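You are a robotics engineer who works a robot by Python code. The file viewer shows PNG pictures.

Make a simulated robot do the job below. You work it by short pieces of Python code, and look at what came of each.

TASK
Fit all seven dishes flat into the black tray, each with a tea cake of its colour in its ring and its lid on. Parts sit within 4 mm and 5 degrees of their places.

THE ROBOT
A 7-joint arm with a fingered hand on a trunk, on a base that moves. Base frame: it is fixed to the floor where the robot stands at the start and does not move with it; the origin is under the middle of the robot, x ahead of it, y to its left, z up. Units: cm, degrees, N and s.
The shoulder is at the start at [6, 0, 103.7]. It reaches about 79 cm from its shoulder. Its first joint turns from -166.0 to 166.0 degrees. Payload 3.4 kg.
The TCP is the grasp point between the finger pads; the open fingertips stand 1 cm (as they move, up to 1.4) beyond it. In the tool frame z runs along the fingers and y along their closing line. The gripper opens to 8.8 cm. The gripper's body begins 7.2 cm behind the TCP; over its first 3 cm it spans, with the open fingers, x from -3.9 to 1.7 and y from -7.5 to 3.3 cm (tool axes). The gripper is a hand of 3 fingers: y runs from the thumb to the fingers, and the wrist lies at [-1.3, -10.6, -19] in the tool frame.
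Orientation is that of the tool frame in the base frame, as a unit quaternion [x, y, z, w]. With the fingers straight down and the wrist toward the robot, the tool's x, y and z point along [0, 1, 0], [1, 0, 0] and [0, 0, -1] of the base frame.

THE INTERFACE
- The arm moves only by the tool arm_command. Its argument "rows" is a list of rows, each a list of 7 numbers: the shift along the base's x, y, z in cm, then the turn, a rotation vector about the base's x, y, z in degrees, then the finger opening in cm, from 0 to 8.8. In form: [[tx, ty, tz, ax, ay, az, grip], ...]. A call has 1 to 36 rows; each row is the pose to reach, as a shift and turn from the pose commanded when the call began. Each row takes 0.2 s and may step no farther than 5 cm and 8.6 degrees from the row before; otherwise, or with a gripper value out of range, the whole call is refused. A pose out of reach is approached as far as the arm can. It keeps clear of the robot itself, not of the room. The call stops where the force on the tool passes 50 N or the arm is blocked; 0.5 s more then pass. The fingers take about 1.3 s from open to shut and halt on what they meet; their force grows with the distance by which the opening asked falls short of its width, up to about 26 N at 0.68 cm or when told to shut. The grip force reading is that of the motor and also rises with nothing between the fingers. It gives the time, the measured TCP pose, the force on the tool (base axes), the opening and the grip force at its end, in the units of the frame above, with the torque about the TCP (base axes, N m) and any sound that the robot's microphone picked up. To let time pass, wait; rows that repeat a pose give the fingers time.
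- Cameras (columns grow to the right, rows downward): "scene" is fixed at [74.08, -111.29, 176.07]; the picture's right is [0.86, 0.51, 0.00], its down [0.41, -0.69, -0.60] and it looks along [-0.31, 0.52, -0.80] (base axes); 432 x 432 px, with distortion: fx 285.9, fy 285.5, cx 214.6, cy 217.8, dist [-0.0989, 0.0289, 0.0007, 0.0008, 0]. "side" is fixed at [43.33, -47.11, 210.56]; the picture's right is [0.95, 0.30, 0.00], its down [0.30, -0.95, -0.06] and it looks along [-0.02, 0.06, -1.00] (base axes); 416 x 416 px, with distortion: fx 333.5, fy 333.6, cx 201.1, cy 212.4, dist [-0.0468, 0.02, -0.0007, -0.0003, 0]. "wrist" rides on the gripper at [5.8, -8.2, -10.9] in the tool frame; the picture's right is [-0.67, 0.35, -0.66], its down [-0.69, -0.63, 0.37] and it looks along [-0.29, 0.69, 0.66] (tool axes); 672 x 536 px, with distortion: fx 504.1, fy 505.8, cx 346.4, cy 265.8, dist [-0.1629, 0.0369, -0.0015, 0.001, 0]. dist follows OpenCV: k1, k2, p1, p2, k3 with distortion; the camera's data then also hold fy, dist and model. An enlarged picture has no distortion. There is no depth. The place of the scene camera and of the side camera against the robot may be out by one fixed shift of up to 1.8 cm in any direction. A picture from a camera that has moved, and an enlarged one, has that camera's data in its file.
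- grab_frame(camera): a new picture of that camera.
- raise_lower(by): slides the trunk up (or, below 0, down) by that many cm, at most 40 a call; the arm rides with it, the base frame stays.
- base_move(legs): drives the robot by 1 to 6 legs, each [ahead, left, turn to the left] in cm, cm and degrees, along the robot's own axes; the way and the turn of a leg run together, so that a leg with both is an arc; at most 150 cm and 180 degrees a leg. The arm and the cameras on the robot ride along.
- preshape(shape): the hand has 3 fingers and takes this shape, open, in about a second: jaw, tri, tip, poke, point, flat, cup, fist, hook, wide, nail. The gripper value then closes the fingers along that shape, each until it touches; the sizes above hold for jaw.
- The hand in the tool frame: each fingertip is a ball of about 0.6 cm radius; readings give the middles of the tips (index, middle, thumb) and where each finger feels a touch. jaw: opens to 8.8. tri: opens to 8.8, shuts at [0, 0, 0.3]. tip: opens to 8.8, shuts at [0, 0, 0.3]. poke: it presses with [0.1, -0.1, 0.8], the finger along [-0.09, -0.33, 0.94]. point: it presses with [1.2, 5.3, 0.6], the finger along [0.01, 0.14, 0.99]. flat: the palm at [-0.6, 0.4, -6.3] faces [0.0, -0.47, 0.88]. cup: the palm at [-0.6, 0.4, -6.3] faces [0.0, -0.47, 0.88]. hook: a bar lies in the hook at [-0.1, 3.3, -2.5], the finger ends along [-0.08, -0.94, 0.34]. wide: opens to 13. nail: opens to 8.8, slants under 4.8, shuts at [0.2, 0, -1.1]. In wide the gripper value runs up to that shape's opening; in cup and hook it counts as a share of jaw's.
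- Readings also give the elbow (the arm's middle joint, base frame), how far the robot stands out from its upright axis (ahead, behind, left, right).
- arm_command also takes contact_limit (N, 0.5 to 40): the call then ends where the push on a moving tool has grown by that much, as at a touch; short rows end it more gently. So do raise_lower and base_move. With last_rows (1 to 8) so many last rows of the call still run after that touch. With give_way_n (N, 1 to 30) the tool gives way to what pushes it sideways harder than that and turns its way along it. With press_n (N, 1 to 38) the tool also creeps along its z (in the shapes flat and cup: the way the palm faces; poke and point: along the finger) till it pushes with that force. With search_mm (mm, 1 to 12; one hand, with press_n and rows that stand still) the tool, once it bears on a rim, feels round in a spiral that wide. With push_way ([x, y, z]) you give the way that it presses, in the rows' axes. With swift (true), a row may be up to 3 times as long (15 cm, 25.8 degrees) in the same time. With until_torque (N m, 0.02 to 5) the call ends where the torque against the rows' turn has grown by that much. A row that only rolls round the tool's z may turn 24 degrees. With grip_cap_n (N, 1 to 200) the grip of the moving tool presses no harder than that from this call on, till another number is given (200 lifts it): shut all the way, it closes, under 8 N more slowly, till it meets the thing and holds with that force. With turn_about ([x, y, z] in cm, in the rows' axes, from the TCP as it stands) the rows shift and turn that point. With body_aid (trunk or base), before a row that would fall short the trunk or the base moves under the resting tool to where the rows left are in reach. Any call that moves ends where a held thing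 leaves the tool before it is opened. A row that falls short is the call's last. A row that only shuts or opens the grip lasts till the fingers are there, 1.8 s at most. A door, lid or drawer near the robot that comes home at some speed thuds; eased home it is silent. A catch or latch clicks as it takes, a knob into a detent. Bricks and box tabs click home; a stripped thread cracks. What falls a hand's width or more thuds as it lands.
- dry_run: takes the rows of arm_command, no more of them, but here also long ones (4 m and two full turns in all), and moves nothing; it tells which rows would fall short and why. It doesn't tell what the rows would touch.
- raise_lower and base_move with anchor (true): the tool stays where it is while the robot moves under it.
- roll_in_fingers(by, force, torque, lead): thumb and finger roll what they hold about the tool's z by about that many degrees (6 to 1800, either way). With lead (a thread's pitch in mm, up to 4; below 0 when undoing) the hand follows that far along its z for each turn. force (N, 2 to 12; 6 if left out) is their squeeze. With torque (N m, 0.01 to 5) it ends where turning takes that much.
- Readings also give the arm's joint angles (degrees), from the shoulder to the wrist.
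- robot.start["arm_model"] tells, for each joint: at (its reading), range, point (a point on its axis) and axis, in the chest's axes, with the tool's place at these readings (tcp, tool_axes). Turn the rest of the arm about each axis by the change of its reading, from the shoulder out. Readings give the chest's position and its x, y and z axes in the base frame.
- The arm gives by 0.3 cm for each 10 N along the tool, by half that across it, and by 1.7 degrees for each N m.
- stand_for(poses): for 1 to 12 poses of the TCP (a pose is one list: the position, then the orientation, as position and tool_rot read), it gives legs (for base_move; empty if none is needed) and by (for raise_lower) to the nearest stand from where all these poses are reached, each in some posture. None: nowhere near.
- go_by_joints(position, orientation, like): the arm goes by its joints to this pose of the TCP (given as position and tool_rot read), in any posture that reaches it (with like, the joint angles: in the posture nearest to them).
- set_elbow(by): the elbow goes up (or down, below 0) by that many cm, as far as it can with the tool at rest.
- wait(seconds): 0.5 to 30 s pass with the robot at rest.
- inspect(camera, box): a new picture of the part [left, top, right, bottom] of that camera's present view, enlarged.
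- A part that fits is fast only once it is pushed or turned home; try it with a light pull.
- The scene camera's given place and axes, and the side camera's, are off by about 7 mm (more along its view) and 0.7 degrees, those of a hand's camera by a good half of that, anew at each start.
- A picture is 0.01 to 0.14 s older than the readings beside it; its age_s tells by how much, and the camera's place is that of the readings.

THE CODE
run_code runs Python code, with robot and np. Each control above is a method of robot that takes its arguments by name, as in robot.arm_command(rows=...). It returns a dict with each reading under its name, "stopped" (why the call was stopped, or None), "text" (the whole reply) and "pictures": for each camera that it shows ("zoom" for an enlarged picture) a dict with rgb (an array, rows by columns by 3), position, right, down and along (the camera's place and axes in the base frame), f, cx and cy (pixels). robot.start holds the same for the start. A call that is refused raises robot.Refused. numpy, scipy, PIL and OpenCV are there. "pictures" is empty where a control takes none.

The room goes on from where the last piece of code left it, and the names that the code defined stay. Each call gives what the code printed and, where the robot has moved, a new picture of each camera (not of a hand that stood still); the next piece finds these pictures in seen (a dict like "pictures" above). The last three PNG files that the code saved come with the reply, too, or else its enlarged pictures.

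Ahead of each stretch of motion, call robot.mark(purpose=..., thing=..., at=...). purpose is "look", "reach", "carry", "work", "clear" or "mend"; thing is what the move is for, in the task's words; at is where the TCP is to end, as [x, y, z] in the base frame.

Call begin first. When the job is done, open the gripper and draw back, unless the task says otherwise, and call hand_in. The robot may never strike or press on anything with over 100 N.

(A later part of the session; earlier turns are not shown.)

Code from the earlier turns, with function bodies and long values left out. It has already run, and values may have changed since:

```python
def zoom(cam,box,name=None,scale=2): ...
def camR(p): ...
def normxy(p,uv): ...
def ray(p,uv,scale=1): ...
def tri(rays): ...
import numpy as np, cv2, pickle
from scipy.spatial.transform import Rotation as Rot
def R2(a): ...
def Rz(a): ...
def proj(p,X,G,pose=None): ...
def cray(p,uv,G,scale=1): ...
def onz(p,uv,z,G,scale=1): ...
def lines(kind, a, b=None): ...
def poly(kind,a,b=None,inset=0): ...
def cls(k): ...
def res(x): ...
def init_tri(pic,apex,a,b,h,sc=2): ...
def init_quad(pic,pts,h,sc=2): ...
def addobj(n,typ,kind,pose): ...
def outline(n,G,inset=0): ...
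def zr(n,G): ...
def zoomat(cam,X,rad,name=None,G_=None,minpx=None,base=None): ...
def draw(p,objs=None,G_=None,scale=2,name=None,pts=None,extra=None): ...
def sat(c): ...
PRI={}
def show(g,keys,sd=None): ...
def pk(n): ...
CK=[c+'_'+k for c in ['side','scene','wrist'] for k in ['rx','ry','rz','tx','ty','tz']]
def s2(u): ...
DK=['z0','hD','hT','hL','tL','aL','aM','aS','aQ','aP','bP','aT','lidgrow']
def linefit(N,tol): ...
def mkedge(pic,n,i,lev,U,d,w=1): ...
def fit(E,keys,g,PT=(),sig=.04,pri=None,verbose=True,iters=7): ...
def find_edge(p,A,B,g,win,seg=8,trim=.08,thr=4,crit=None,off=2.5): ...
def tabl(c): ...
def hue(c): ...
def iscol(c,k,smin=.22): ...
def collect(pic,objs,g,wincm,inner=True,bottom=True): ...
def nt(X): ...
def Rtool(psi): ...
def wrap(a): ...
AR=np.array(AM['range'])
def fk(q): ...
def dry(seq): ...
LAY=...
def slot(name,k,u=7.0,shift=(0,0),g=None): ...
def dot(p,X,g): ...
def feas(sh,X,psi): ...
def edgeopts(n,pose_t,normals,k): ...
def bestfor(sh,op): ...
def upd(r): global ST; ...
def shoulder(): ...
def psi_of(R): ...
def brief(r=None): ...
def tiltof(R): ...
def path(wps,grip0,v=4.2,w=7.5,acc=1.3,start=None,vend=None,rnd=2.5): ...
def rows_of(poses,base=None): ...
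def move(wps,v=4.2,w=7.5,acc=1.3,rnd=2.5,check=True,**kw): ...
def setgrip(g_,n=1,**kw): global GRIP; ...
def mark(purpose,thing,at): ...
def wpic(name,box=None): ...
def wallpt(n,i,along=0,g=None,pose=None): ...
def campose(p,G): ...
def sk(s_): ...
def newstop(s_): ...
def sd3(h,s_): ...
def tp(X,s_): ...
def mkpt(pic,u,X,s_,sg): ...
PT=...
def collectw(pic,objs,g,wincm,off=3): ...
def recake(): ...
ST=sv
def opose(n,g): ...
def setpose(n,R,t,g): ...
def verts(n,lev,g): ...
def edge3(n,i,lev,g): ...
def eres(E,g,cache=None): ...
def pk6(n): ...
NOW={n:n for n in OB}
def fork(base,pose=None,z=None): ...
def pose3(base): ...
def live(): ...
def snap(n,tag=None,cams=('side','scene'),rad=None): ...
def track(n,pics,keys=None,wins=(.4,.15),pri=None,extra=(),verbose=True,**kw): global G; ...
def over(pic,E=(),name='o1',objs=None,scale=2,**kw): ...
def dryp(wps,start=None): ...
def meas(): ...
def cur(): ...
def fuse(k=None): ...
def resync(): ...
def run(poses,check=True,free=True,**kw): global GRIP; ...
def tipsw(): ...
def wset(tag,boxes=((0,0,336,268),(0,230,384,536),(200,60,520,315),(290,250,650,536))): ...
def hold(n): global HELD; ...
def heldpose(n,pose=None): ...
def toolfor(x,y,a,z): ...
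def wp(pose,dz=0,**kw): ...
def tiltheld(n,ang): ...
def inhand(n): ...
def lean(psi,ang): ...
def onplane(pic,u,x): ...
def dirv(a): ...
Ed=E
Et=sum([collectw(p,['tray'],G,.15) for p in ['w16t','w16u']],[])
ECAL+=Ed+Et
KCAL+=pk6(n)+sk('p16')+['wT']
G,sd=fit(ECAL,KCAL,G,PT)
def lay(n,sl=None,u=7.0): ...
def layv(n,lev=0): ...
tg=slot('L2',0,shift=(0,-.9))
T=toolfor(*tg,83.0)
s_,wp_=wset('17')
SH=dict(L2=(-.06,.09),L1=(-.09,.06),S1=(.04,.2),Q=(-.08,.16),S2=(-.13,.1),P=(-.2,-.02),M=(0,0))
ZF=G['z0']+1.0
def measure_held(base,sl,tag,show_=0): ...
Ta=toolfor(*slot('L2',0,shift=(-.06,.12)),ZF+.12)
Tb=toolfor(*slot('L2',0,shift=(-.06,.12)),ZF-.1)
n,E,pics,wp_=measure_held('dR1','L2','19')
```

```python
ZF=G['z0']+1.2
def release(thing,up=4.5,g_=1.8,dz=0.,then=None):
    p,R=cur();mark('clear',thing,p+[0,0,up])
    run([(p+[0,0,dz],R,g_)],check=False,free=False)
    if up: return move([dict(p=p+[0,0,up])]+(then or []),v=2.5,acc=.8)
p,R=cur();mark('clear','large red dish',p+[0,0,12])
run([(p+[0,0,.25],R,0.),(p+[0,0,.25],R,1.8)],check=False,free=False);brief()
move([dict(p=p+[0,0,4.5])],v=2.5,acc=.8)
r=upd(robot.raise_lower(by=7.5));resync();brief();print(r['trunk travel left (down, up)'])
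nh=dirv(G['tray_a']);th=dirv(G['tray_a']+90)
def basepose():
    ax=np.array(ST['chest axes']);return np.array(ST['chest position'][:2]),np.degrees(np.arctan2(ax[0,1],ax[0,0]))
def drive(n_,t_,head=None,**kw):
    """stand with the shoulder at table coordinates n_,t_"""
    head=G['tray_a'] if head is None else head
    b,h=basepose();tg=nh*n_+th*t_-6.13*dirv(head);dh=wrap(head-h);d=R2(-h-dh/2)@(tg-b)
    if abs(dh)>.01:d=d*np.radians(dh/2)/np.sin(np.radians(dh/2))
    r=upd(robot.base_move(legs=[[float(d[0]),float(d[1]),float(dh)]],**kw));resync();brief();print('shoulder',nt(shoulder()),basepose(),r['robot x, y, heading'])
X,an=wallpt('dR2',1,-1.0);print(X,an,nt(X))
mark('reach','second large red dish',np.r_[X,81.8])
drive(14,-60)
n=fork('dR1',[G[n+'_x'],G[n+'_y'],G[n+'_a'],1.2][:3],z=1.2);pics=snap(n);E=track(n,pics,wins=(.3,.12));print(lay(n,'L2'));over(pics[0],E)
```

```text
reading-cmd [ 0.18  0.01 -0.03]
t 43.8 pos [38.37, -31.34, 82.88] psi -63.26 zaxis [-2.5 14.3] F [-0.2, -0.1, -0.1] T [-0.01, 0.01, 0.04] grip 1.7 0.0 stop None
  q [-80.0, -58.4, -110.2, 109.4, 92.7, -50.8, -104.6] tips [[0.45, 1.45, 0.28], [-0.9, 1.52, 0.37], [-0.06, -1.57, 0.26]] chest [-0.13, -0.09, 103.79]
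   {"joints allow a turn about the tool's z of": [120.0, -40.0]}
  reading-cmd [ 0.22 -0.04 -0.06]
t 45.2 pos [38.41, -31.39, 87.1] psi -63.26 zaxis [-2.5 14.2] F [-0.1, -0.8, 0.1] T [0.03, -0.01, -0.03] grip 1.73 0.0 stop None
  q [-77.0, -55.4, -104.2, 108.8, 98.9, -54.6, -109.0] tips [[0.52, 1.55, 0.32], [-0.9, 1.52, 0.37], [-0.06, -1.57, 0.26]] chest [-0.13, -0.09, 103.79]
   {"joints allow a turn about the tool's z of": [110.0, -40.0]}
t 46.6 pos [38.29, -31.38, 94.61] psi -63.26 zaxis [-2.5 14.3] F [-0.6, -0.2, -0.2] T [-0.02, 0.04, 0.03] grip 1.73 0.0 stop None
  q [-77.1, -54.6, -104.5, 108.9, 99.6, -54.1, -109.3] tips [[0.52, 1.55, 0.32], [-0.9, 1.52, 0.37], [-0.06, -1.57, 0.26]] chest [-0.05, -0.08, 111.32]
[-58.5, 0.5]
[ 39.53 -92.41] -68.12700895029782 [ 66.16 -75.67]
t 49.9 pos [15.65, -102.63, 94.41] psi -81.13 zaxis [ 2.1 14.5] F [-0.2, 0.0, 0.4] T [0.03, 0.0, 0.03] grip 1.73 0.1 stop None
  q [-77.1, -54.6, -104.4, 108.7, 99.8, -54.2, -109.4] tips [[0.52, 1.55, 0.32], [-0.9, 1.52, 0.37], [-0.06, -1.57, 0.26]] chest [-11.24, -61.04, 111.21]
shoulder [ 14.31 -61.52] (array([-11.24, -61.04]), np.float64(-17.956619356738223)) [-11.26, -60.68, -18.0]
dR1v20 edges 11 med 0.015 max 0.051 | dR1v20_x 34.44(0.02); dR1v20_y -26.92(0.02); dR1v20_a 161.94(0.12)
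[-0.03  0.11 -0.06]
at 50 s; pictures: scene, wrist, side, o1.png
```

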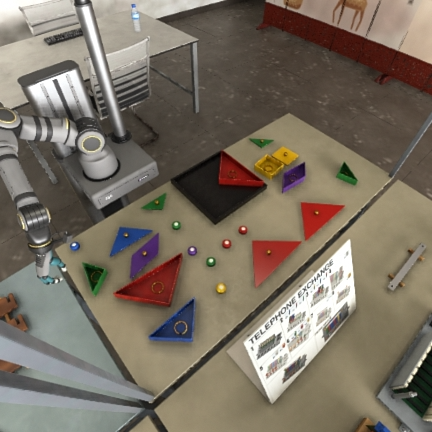

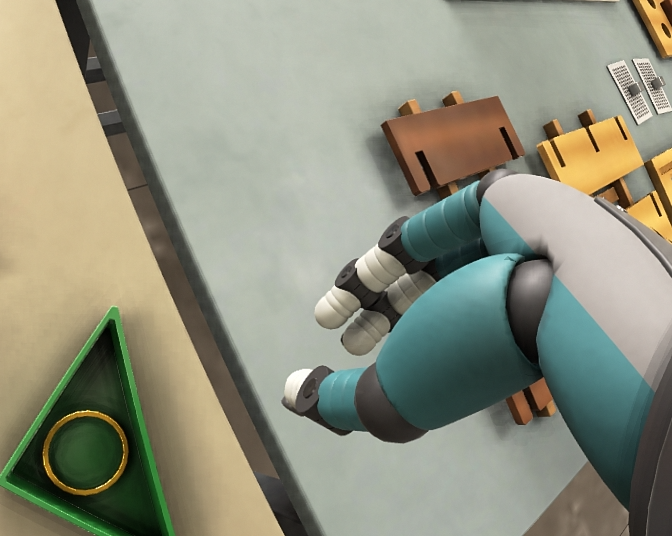

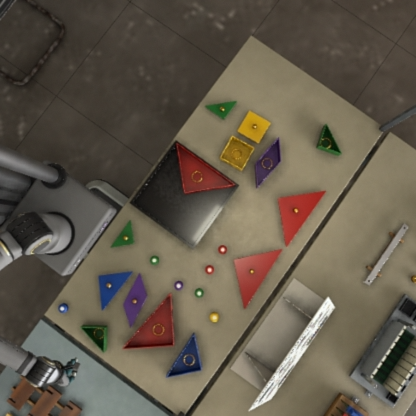

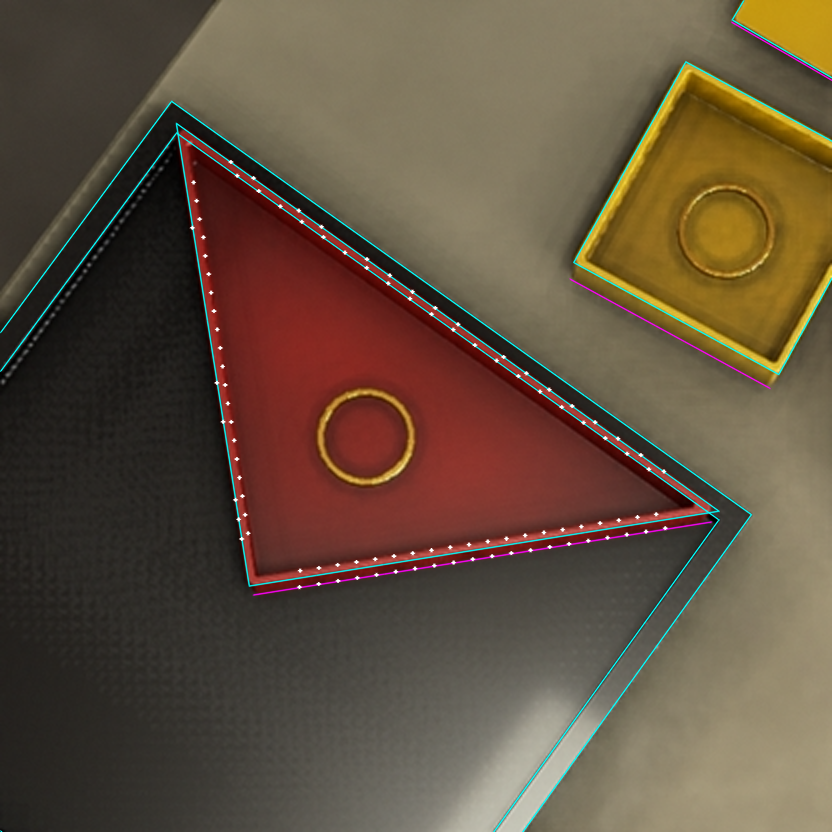

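```python
s_,wp20=wset('20',((0,280,320,536),(0,200,420,536)))
E20=sum([collectw(p,['dG2'],G,.3) for p in wp20[:1]],[])
for e,v in zip(E20,eres(E20,G)):print(e['i'],e['lev'],v,end=';')
print()
def chestT():return np.array(ST['chest axes']).T,np.array(ST['chest position'])
def ik(p,R,q0,qn=None,it=80):
    Rc,pc=chestT();pt=Rc.T@(p-pc);Rt=Rc.T@R.as_matrix();q=np.array(q0,float)
    for _ in range(it):
        a,B,ax,pts=fk(q);e=np.r_[(pt-a)/30,cv2.Rodrigues(Rt@B.T)[0].ravel()]
        J=np.vstack([np.cross(ax,a-pts).T/30,ax.T]);Ji=J.T@np.linalg.inv(J@J.T+1e-4*np.eye(6));dq=Ji@e
        if qn is not None:dq+=(np.eye(7)-Ji@J)@np.radians(np.array(qn)-q)*.1
        q=np.clip(q+np.degrees(dq)*min(1,.4/max(np.abs(dq).max(),1e-9)),AR[:,0],AR[:,1])
    return q,np.linalg.norm(e)
def toolR(psi,ln=0):return Rot.from_rotvec(lean(psi,ln),degrees=True)*Rot.from_matrix(Rtool(psi))
q0=np.array(ST['joint angles']);Rc,pc=chestT();print(Rc@fk(q0)[0]+pc)
Pg=np.r_[X,93];Rg=toolR(an,-15)
for seed in [[10,60,0,50,0,60,0],[10,60,0,50,0,-60,0],[20,60,30,50,100,-60,-100],[0,60,-30,50,100,-60,-100],[0,60,-30,50,-60,60,60]]:
    q,e=ik(Pg,Rg,seed);T=np.linspace(0,1,15);Pp=np.array([Rc@fk(q0+t*(q-q0))[0]+pc for t in T]);dev=np.linalg.norm(Pp-(Pp[0]+T[:,None]*(Pp[-1]-Pp[0])),axis=1)
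    print(q,round(e,4),'dev',dev.max().round(1),'z',Pp[:,2].min().round(1),Pp[:,2].max().round(1))
Xt,at_=wallpt('dR2',1,-1.0,pose=slot('L1',0))
print(dryp([dict(p=np.r_[X,88],psi=an,tilt=lean(an,-15)),dict(p=np.r_[X,81.8]),dict(p=np.r_[X,88]),dict(p=np.r_[Xt,88],psi=at_,tilt=lean(at_,-15),arc=.5),dict(p=np.r_[Xt,83])]))
```

```text
0 1 [-0.18 -0.17];1 1 [0.12 0.13];2 1 [0.12 0.14];
[  15.75 -102.69   94.62]
[  1.56  45.07 -16.92  78.    -2.52  40.61  39.99] 0.0 dev 45.9 z 93.0 139.2
[  24.73   45.16   17.49   77.99  143.41  -45.34 -120.69] 0.0 dev 35.7 z 93.0 129.1
[  40.32   51.96   42.58   77.99  120.52  -53.91 -110.62] 0.0 dev 37.8 z 93.0 131.4
[  16.79   44.01    5.66   77.99  154.54  -42.85 -126.65] 0.0 dev 34.3 z 93.0 127.6
[ 12.57  43.88  -0.58  77.99 -19.37  41.88  49.89] 0.0 dev 47.6 z 93.0 141.1
would fall short: row 21, 22, 23, 24, 25, 26 (row 21: joint 1, 2 at its end (1 is at the shoulder); short by 3.3 cm and 0.0 degrees; another posture of the arm reaches the last pose; with body_aid the robot looks for a place from which the rows are in reach)
at 50 s; pictures: scene, wrist, side, 213_zoom.png, 214_zoom.png
```

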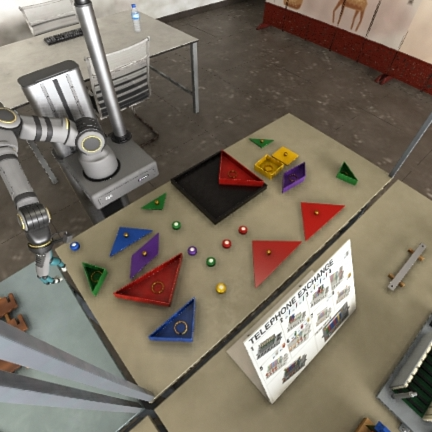

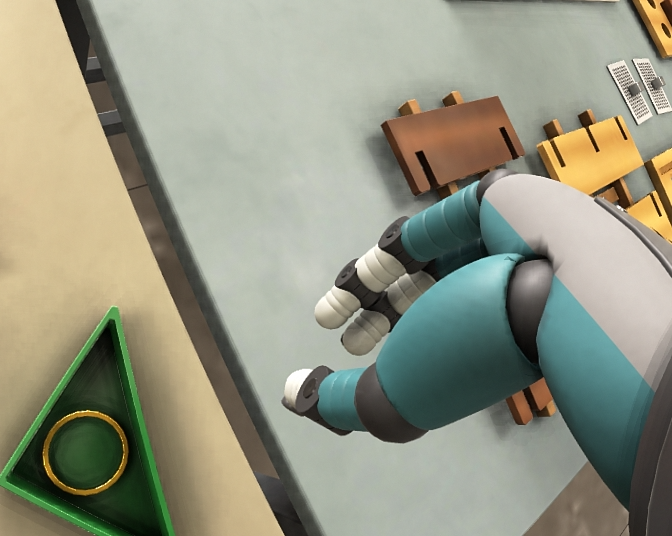

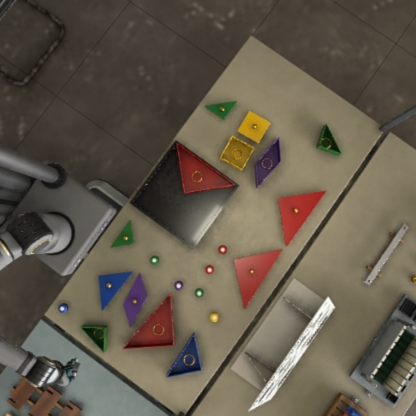

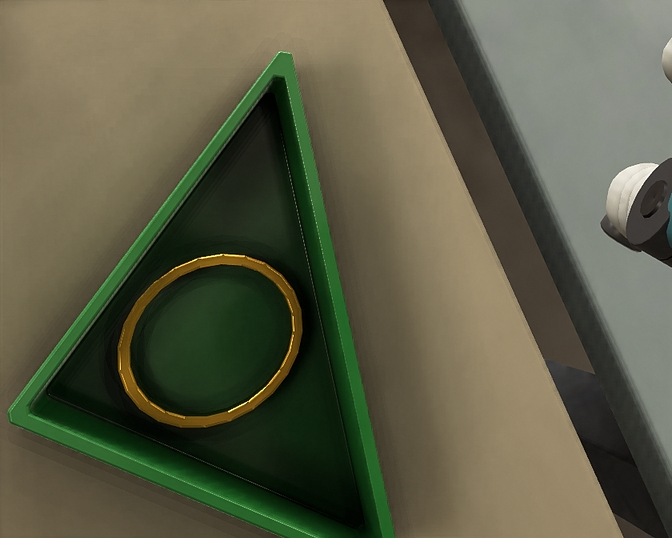

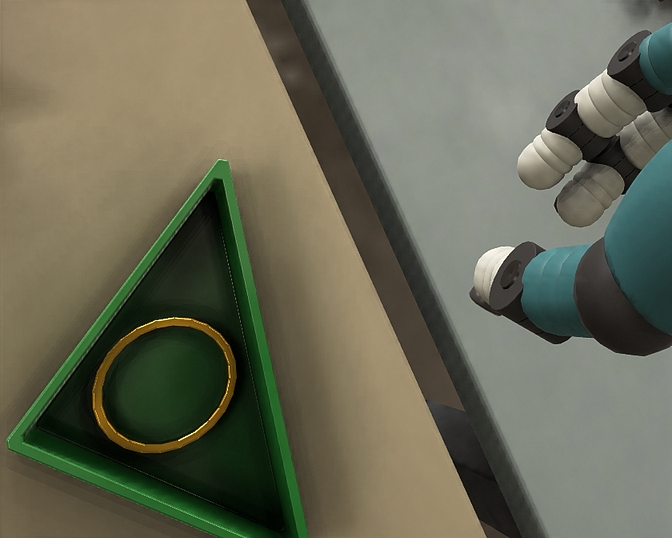

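```python
ECAL+=E20;KCAL+=sk('p20')
for k in sk('p20')[:3]:PRI[k]=(0,.1)
G,sd=fit(ECAL,KCAL,G,PT);recake();show(G,CK);show(G,sk('p20')+pk('tray')+pk('dR2'))
X,an=wallpt('dR2',1,-1.0);X=X+.08*dirv(an);Rg=toolR(an,-15)
try:
    r=upd(robot.go_by_joints(position=[float(X[0]),float(X[1]),91.5],orientation=[float(v) for v in Rg.as_quat()],like=[12,44,0,78,-19,42,50]));resync();brief()
except robot.Refused as e: print('refused',e)
```

```text
edges 250 med|r| 0.012 p90 0.038 pts [ 0.8  0.1  0.  -0.1 -0.7 -0.6  0.4 -0.5  0.3 -0.2  1.  -1.4 -0.8 -0.7 -1.   0.1  0.4 -0.2 -0.6 -1.5 -0.4  0.2 -0.6  0.1]
side_rx -0.22; side_ry 0.20; side_rz 0.19; side_tx -0.25; side_ty 0.12; side_tz 1.66; scene_rx 0.99; scene_ry -0.12; scene_rz 0.83; scene_tx 0.74; scene_ty 0.19; scene_tz 2.69; wrist_rx 0.07; wrist_ry 0.18; wrist_rz 0.24; wrist_tx 0.08; wrist_ty 0.04; wrist_tz -1.45
p20_dx -0.03; p20_dy -0.05; p20_dz 0.01; p20_ax -0.01; p20_ay 0.01; p20_az 0.00; tray_x 31.92; tray_y -34.82; tray_a -17.99; dR2_x 38.39; dR2_y -86.77; dR2_a -113.12
t 54.5 pos [39.59, -92.29, 91.58] psi -67.98 zaxis [-5.4 14. ] F [0.1, -0.3, 0.2] T [0.02, 0.0, -0.01] grip 1.73 0.0 stop None
  q [11.8, 46.1, -2.4, 77.3, -17.3, 40.2, 48.6] tips [[0.52, 1.55, 0.32], [-0.9, 1.52, 0.37], [-0.06, -1.57, 0.26]] chest [-11.2, -60.73, 111.23]
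at 55 s; pictures: scene, wrist, side
```

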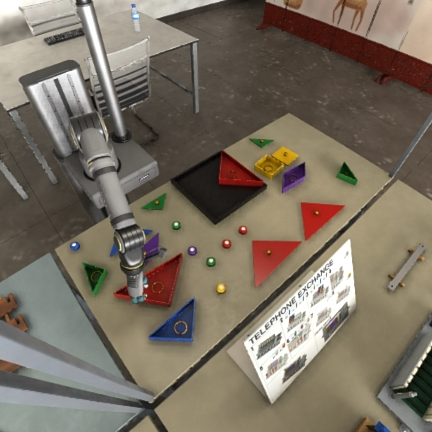

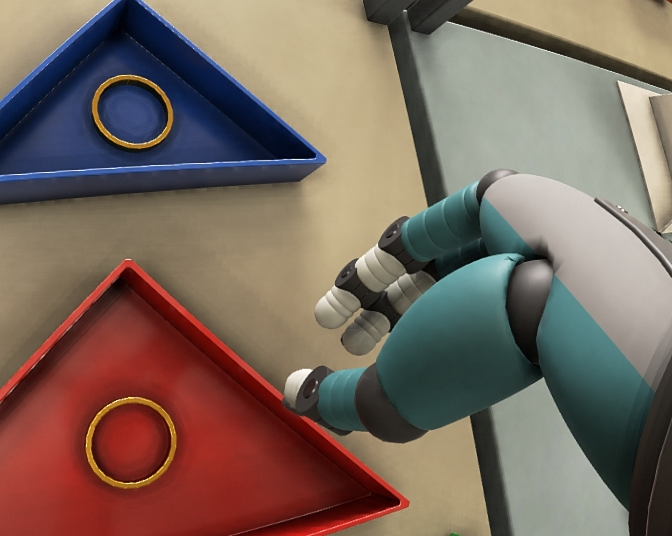

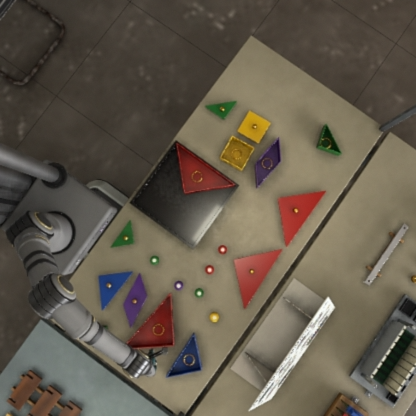

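```python
s_,w_=wset('21',((0,0,336,268),(0,250,358,536),(150,300,446,536)))
E21=sum([collectw(p,['dR2','dB'],G,.3) for p in w_],[]);ECAL+=E21;KCAL+=sk(s_)
G,sd=fit(ECAL,KCAL,G,PT);recake();show(G,sk(s_)+pk('tray')+pk('dR2'));show(G,DK)
for e,v in zip(E21,eres(E21,G)):print(e['n'],e['i'],e['lev'],v,end=';')
X,an=wallpt('dR2',1,-1.0);X=X+.08*dirv(an)
r=move([dict(p=np.r_[X,85.5],psi=an,tilt=lean(an,-15),grip=2.0),dict(p=np.r_[X,81.75],v=1.6)],v=3)
n=fork('dR2');pics=snap(n);E=track(n,pics,wins=(.5,.2));over(pics[1],E)
```

```text
edges 260 med|r| 0.011 p90 0.037 pts [ 0.7  0.1  0.  -0.1 -0.7 -0.6  0.4 -0.5  0.3 -0.2  1.  -1.4 -0.8 -0.7 -1.   0.1  0.4 -0.2 -0.6 -1.5 -0.4  0.2 -0.6  0.1]
p21_dx 0.02; p21_dy -0.00; p21_dz 0.02; p21_ax -0.01; p21_ay -0.02; p21_az 0.01; tray_x 31.91; tray_y -34.81; tray_a -18.00; dR2_x 38.37; dR2_y -86.77; dR2_a -113.15
z0 80.03; hD 3.10; hT 2.53; hL 0.78; aL 5.75; aM 4.03; aS 2.84; aQ 4.89; aP 3.43; bP 4.88; aT 15.04; lidgrow -0.05; wD 0.29
dB 0 0 [0.02 0.02];dB 0 1 [-0.03 -0.02];dB 0 3 [0.01 0.  ];dB 1 1 [-0.   -0.01];dB 2 1 [-0.01 -0.  ];dR2 0 1 [-0.  0.];dR2 1 1 [0.   0.01];dR2 2 1 [0.01 0.01];dR2 0 1 [0.   0.01];dR2 1 1 [-0.01  0.01];  reading-cmd [-0.17 -0.18 -0.02]
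t 56.2 pos [39.39, -92.59, 81.73] psi -68.18 zaxis [-5.6 13.5] F [-0.2, 0.6, 0.3] T [-0.01, 0.03, 0.02] grip 1.94 0.0 stop None
  q [9.8, 58.8, -5.4, 75.1, -18.4, 30.0, 52.9] tips [[0.52, 1.55, 0.32], [-0.97, 1.67, 0.31], [0.02, -1.7, 0.29]] chest [-11.19, -60.73, 111.23]
   {"joints allow a turn about the tool's z of": [50.0, -100.0]}
dR2v22 edges 11 med 0.013 max 0.046 | dR2v22_x 38.36(0.02); dR2v22_y -86.77(0.03); dR2v22_a -113.14(0.15)
at 56 s; pictures: scene, wrist, side, o1.png
```

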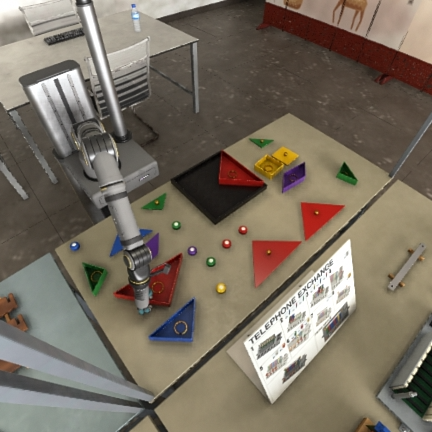

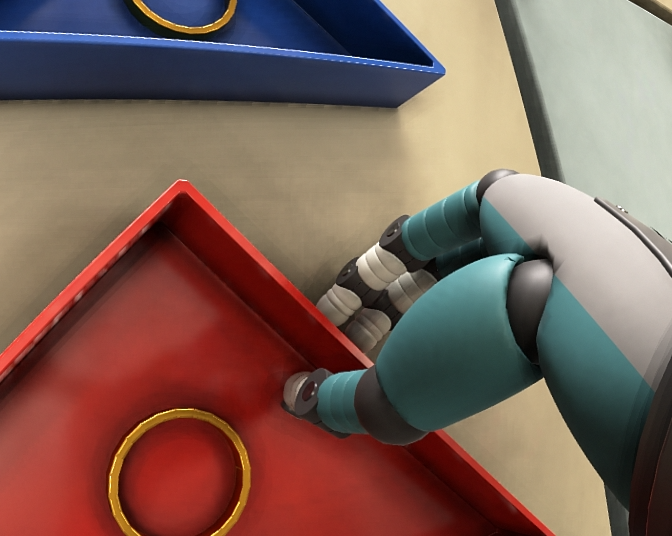

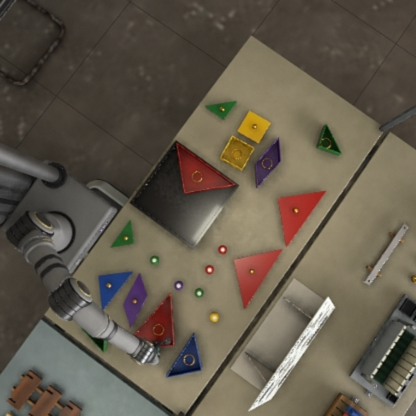

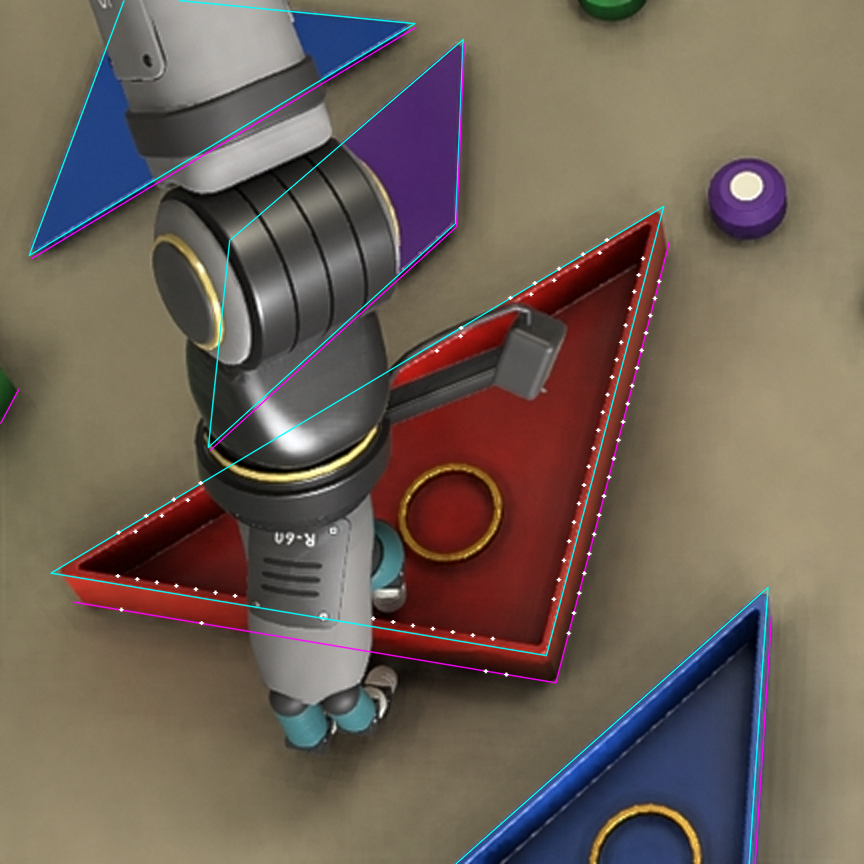

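```python
setgrip(0,2)
hold(n);p=cur()[0]
tg=slot('L1',0,shift=(0,-.5));T=toolfor(*tg,85.1);Tf=toolfor(*slot('L1',0),ZF)
mark('carry','second large red dish',Tf[0])
via=np.r_[nh*50+th*-38,T[0][2]+.3]
r=move([dict(p=p+[0,0,5]),dict(p=via,psi=psi_of(T[1]),tilt=tiltof(T[1])),wp(T,0,v=2)],v=3,w=4,acc=.45,rnd=4)
n,E,pics,wp_=measure_held('dR2','L1','22')
```

```text
t 57.7 pos [39.38, -92.59, 81.68] psi -68.20 zaxis [-5.7 13.3] F [0.1, -0.3, -0.2] T [-0.09, -0.06, 0.02] grip 0.0 26.2 stop None
  q [9.7, 58.8, -5.6, 75.2, -18.5, 29.8, 53.1] tips [[0.48, 0.4, 0.2], [-0.89, 0.53, 0.21], [0.0, -0.59, 0.13]] chest [-11.18, -60.73, 111.23]
   {'mean force': [-0.15, -0.12, 0.22], 'touch': [[0.52, 0.14, 0.3], [-1.02, 0.23, 0.55], [0.07, -0.22, 0.03]], "joints allow a turn about the tool's z of": [50.0, -100.0]}
  reading-cmd [ 0.09  0.04 -0.18]
t 64.6 pos [25.66, -38.33, 86.63] psi -63.19 zaxis [-6.9 13.1] F [0.8, 0.2, -2.3] T [-0.12, -0.03, 0.01] grip 0.0 26.3 stop None
  q [-68.6, 35.8, -5.5, 106.8, -24.0, 47.7, 126.9] tips [[0.36, 0.46, 0.18], [-0.99, 0.45, 0.3], [-0.07, -0.41, 0.22]] chest [-11.12, -60.56, 111.14]
   {'touch': [[0.35, 0.2, 0.27], [-0.77, 0.1, 0.51], [0.07, -0.21, 0.03]], "joints allow a turn about the tool's z of": [120.0, -50.0]}
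dR2v24 edges 16 med 0.008 max 0.063 | dR2v24_x 24.57(0.03); dR2v24_y -32.45(0.03); dR2v24_a -113.82(0.13); dR2v24_z 4.81(0.04); dR2v24_rx -1.42(0.26); dR2v24_ry 0.83(0.31); p22_dx -0.01(0.04); p22_dy -0.02(0.05); p22_dz 0.01(0.06); p22_ax -0.00(0.06); p22_ay 0.00(0.06); p22_az 0.00(0.06)
dish up in tool: tilt about x -15.8 about y 1.3
off slot [ 0.49 -0.02 -5.82] want (-0.09, 0.06)
[[-12.03  14.37  84.46]
 [-14.84 -13.24  85.26]
 [  0.38  -0.84  84.81]]
at 65 s; pictures: scene, wrist, side, o1.png
```

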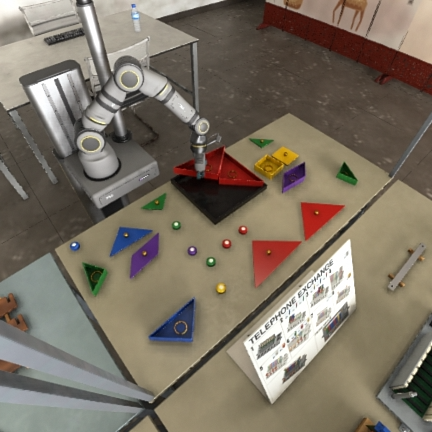

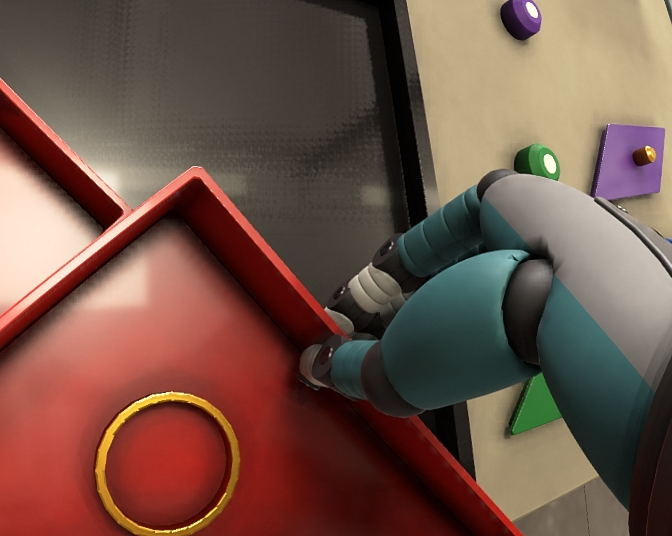

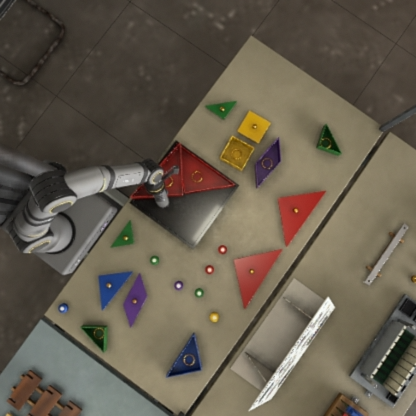

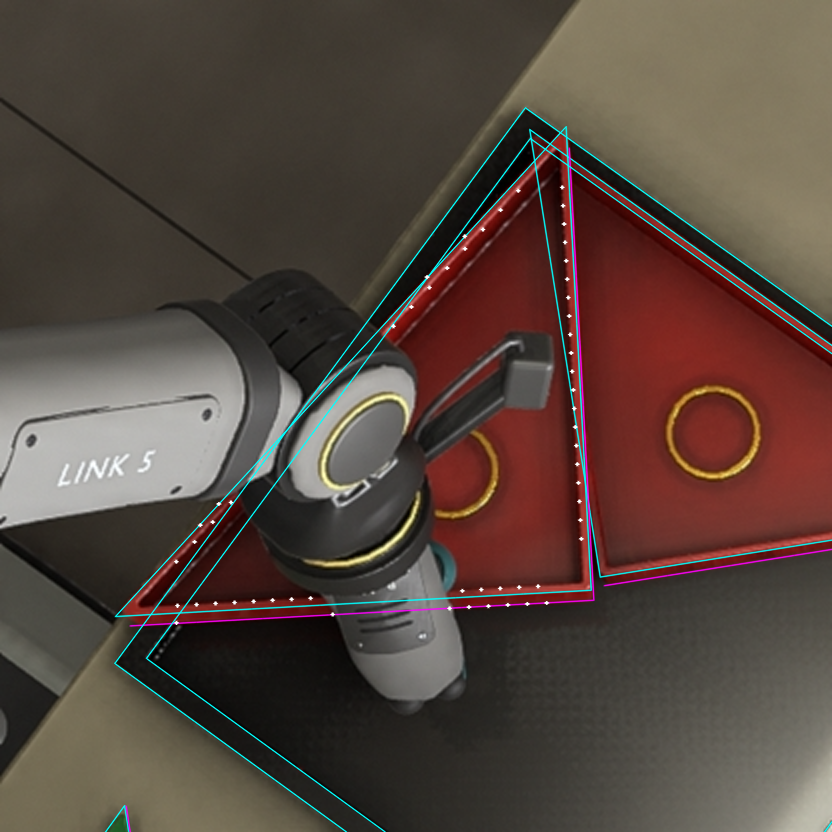

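```python
Ta=toolfor(*slot('L1',0,shift=(-.3,-.6)),84.8);Tb=toolfor(*slot('L1',0,shift=(-.15,-.5)),83.0)
r=move([wp(Ta),wp(Tb)],v=.7,w=1.8,acc=.3,rnd=.5)
n,E,pics,wp_=measure_held('dR2','L1','23')
```

```text
reading-cmd [ 0.11 -0.02  0.08]
t 66.5 pos [25.53, -38.55, 84.86] psi -57.11 zaxis [-7.4 13.6] F [-0.1, -0.7, -2.5] T [-0.07, -0.04, 0.03] grip 0.0 26.0 stop None
  q [-68.8, 36.7, -6.1, 110.2, -27.3, 40.6, 125.3] tips [[0.36, 0.46, 0.18], [-0.99, 0.45, 0.3], [-0.07, -0.41, 0.22]] chest [-11.12, -60.56, 111.14]
   {'touch': [[0.43, 0.2, 0.28], [-0.97, 0.12, 0.51], [-0.06, -0.15, 0.14]], "joints allow a turn about the tool's z of": [120.0, -40.0]}
dR2v26 edges 15 med 0.016 max 0.150 | dR2v26_x 23.80(0.03); dR2v26_y -32.98(0.03); dR2v26_a -107.10(0.12); dR2v26_z 3.16(0.04); dR2v26_rx 0.21(0.26); dR2v26_ry -0.53(0.34); p23_dx -0.02(0.05); p23_dy 0.04(0.05); p23_dz -0.02(0.07); p23_ax 0.01(0.06); p23_ay 0.00(0.06); p23_az -0.01(0.06)
dish up in tool: tilt about x -15.9 about y 0.7
off slot [-0.07 -0.76  0.91] want (-0.09, 0.06)
[[-14.24  13.03  83.22]
 [-13.8  -14.74  83.05]
 [ -0.14  -0.63  83.25]]
at 66 s; pictures: scene, wrist, side, o1.png
```

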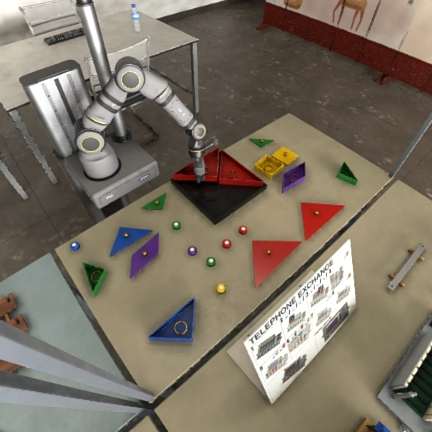

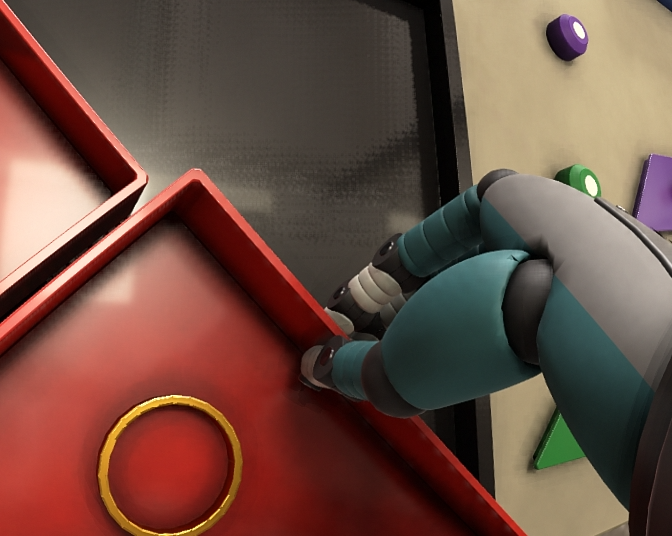

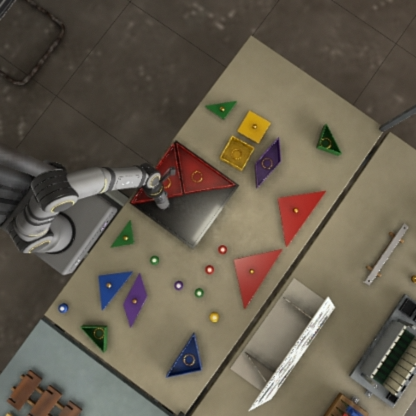

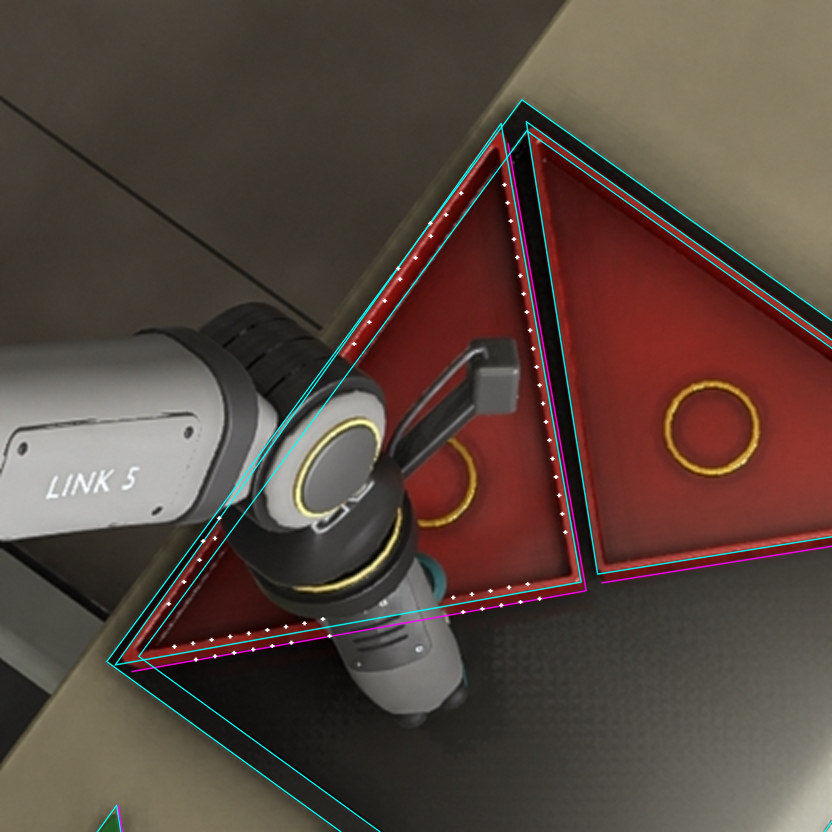

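```python
Ta=toolfor(*slot('L1',0,shift=(.15,-.15)),83.0);Tb=toolfor(*slot('L1',0,shift=(.12,-.12)),ZF+.2)
r=move([wp(Ta),wp(Tb)],v=.45,w=1.0,acc=.25,rnd=.3,contact_limit=4)
n,E,pics,wp_=measure_held('dR2','L1','24')
```

```text
reading-cmd [ 0.01 -0.11  0.03]
t 68.1 pos [25.76, -38.11, 83.07] psi -58.17 zaxis [-7.8 13.6] F [0.4, -0.2, -2.5] T [-0.11, -0.05, 0.0] grip 0.0 26.1 stop None
  q [-68.6, 41.0, -5.8, 107.0, -26.4, 40.3, 126.1] tips [[0.36, 0.46, 0.18], [-0.99, 0.45, 0.3], [-0.07, -0.41, 0.22]] chest [-11.11, -60.55, 111.14]
   {'touch': [[0.4, 0.19, 0.34], [-0.88, 0.08, 0.54], [-0.06, -0.23, 0.13]], "joints allow a turn about the tool's z of": [120.0, -60.0]}
dR2v28 edges 13 med 0.017 max 0.062 | dR2v28_x 24.17(0.03); dR2v28_y -32.33(0.03); dR2v28_a -108.13(0.14); dR2v28_z 1.35(0.05); dR2v28_rx 0.08(0.27); dR2v28_ry 0.20(0.35); p24_dx -0.10(0.05); p24_dy -0.04(0.05); p24_dz -0.02(0.07); p24_ax -0.01(0.06); p24_ay 0.02(0.06); p24_az -0.00(0.06)
dish up in tool: tilt about x -15.7 about y 0.8
off slot [ 0.07 -0.03 -0.13] want (-0.09, 0.06)
[[-13.85  13.87  81.4 ]
 [-13.91 -13.9   81.39]
 [  0.01  -0.05  81.35]]
at 68 s; pictures: scene, wrist, side, o1.png
```

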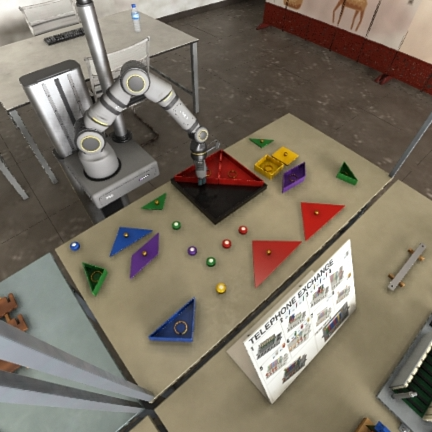

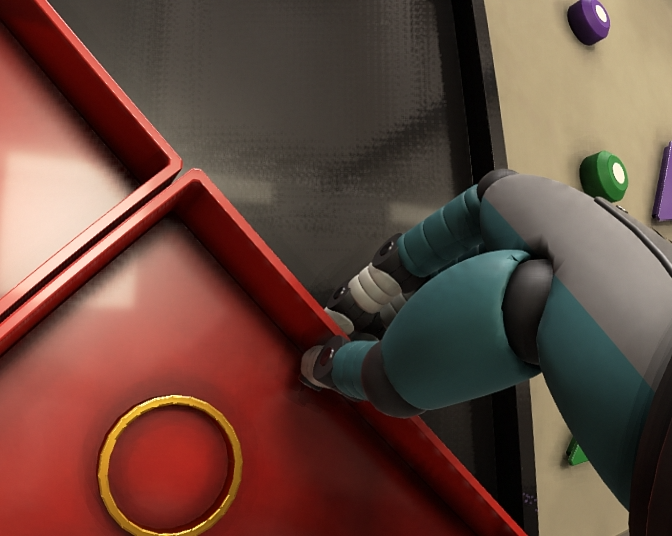

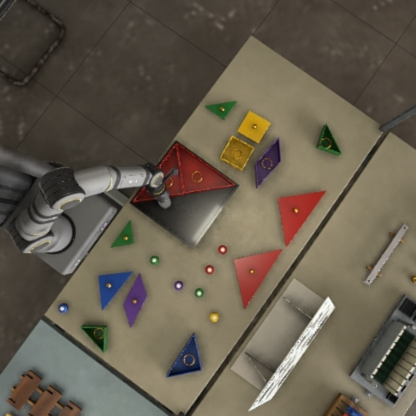

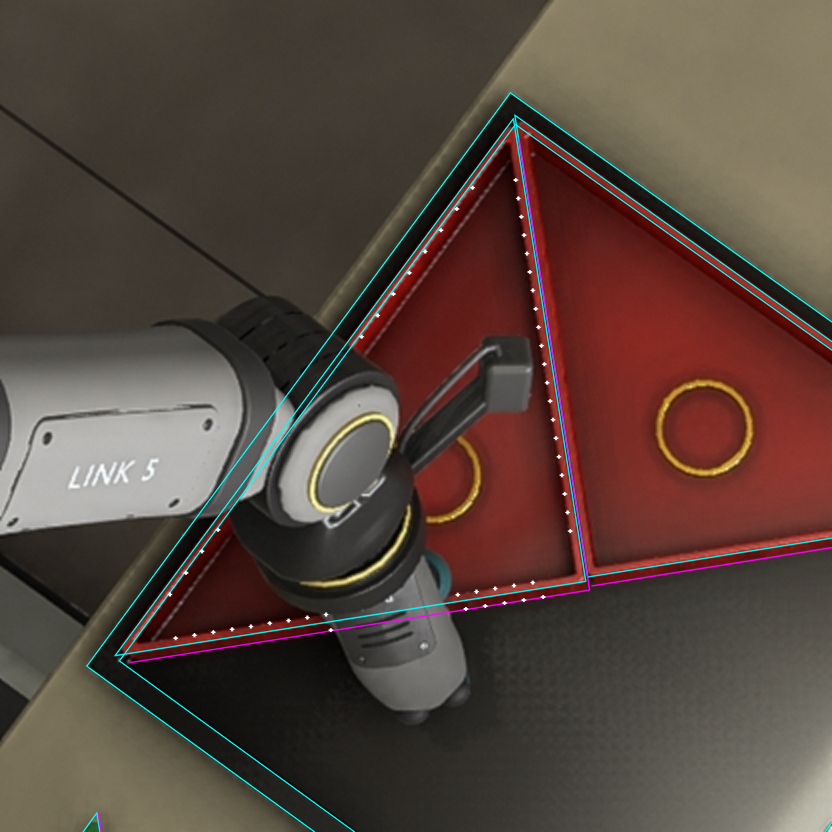

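```python
Ta=toolfor(*slot('L1',0,shift=(-.12,.1)),ZF+.1);Tb=toolfor(*slot('L1',0,shift=(-.12,.1)),ZF-.06)
r=move([wp(Ta),wp(Tb)],v=.25,w=.8,acc=.2,rnd=0)
p,R=cur();mark('clear','second large red dish',p+[0,0,5])
run([(p,R,1.8)],check=False,free=False)
X,an=wallpt('dG2',0,0.2);X=X+.05*dirv(an);print(X,an)
mark('reach','small green dish',np.r_[X,82.5])
r=move([dict(p=p+[0,0,5]),dict(p=np.r_[X,86.8],psi=an,tilt=lean(an,-4),arc=1),dict(p=np.r_[X,82.5],v=1.6)],v=4,acc=1,rnd=2.5)
n1=fork('dR2',slot('L1',0),z=1.2);pics=snap(n1);E=track(n1,pics,wins=(.3,.12));print(lay(n1,'L1'));over(pics[0],E)
n1=NOW['dR1'];E=track(n1,snap(n1),wins=(.2,.1));print(lay(n1,'L2'))
n=fork('dG2');pics=snap(n);E=track(n,pics,wins=(.5,.2));over(pics[1],E,'o2')
```

```text
reading-cmd [ 0.04 -0.02  0.05]
t 68.9 pos [25.66, -37.86, 82.9] psi -57.48 zaxis [-7.4 13.6] F [1.9, 0.0, 3.5] T [-0.11, -0.05, 0.0] grip 0.0 26.3 stop None
  q [-69.3, 41.1, -6.2, 107.2, -27.0, 39.6, 126.7] tips [[0.35, 0.47, 0.26], [-0.99, 0.45, 0.3], [-0.07, -0.41, 0.22]] chest [-11.14, -60.57, 111.15]
   {'touch': [[0.43, 0.21, 0.35], [-0.8, 0.2, 0.52], [-0.1, -0.19, 0.14]], "joints allow a turn about the tool's z of": [120.0, -50.0]}
  reading-cmd [0.12 0.02 0.04]
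[ 16.24 -97.63] -118.88563618332071
  reading-cmd [-0.01 -0.21  0.17]
t 76.7 pos [16.23, -97.84, 82.67] psi -118.85 zaxis [2.1 3.5] F [0.2, 0.4, -0.1] T [0.01, 0.0, 0.06] grip 1.81 0.1 stop None
  q [-3.0, 48.2, -35.1, 112.9, -20.9, 19.8, 99.8] tips [[0.55, 1.38, 0.28], [-1.02, 1.44, 0.36], [-0.02, -1.61, 0.22]] chest [-11.22, -60.72, 111.15]
   {"joints allow a turn about the tool's z of": [130.0, -360.0]}
dR2v30 edges 8 med 0.023 max 0.061 | dR2v30_x 24.11(0.02); dR2v30_y -32.19(0.03); dR2v30_a -108.06(0.16)
[-0.02  0.09 -0.05]
dR1v20 edges 9 med 0.009 max 0.053 | dR1v20_x 34.48(0.03); dR1v20_y -26.90(0.02); dR1v20_a 161.93(0.13)
[-0.    0.12 -0.07]
dG2v33 edges 10 med 0.004 max 0.019 | dG2v33_x 17.36(0.03); dG2v33_y -95.14(0.02); dG2v33_a -28.82(0.37)
at 77 s; pictures: scene, wrist, side, o1.png, o2.png
```

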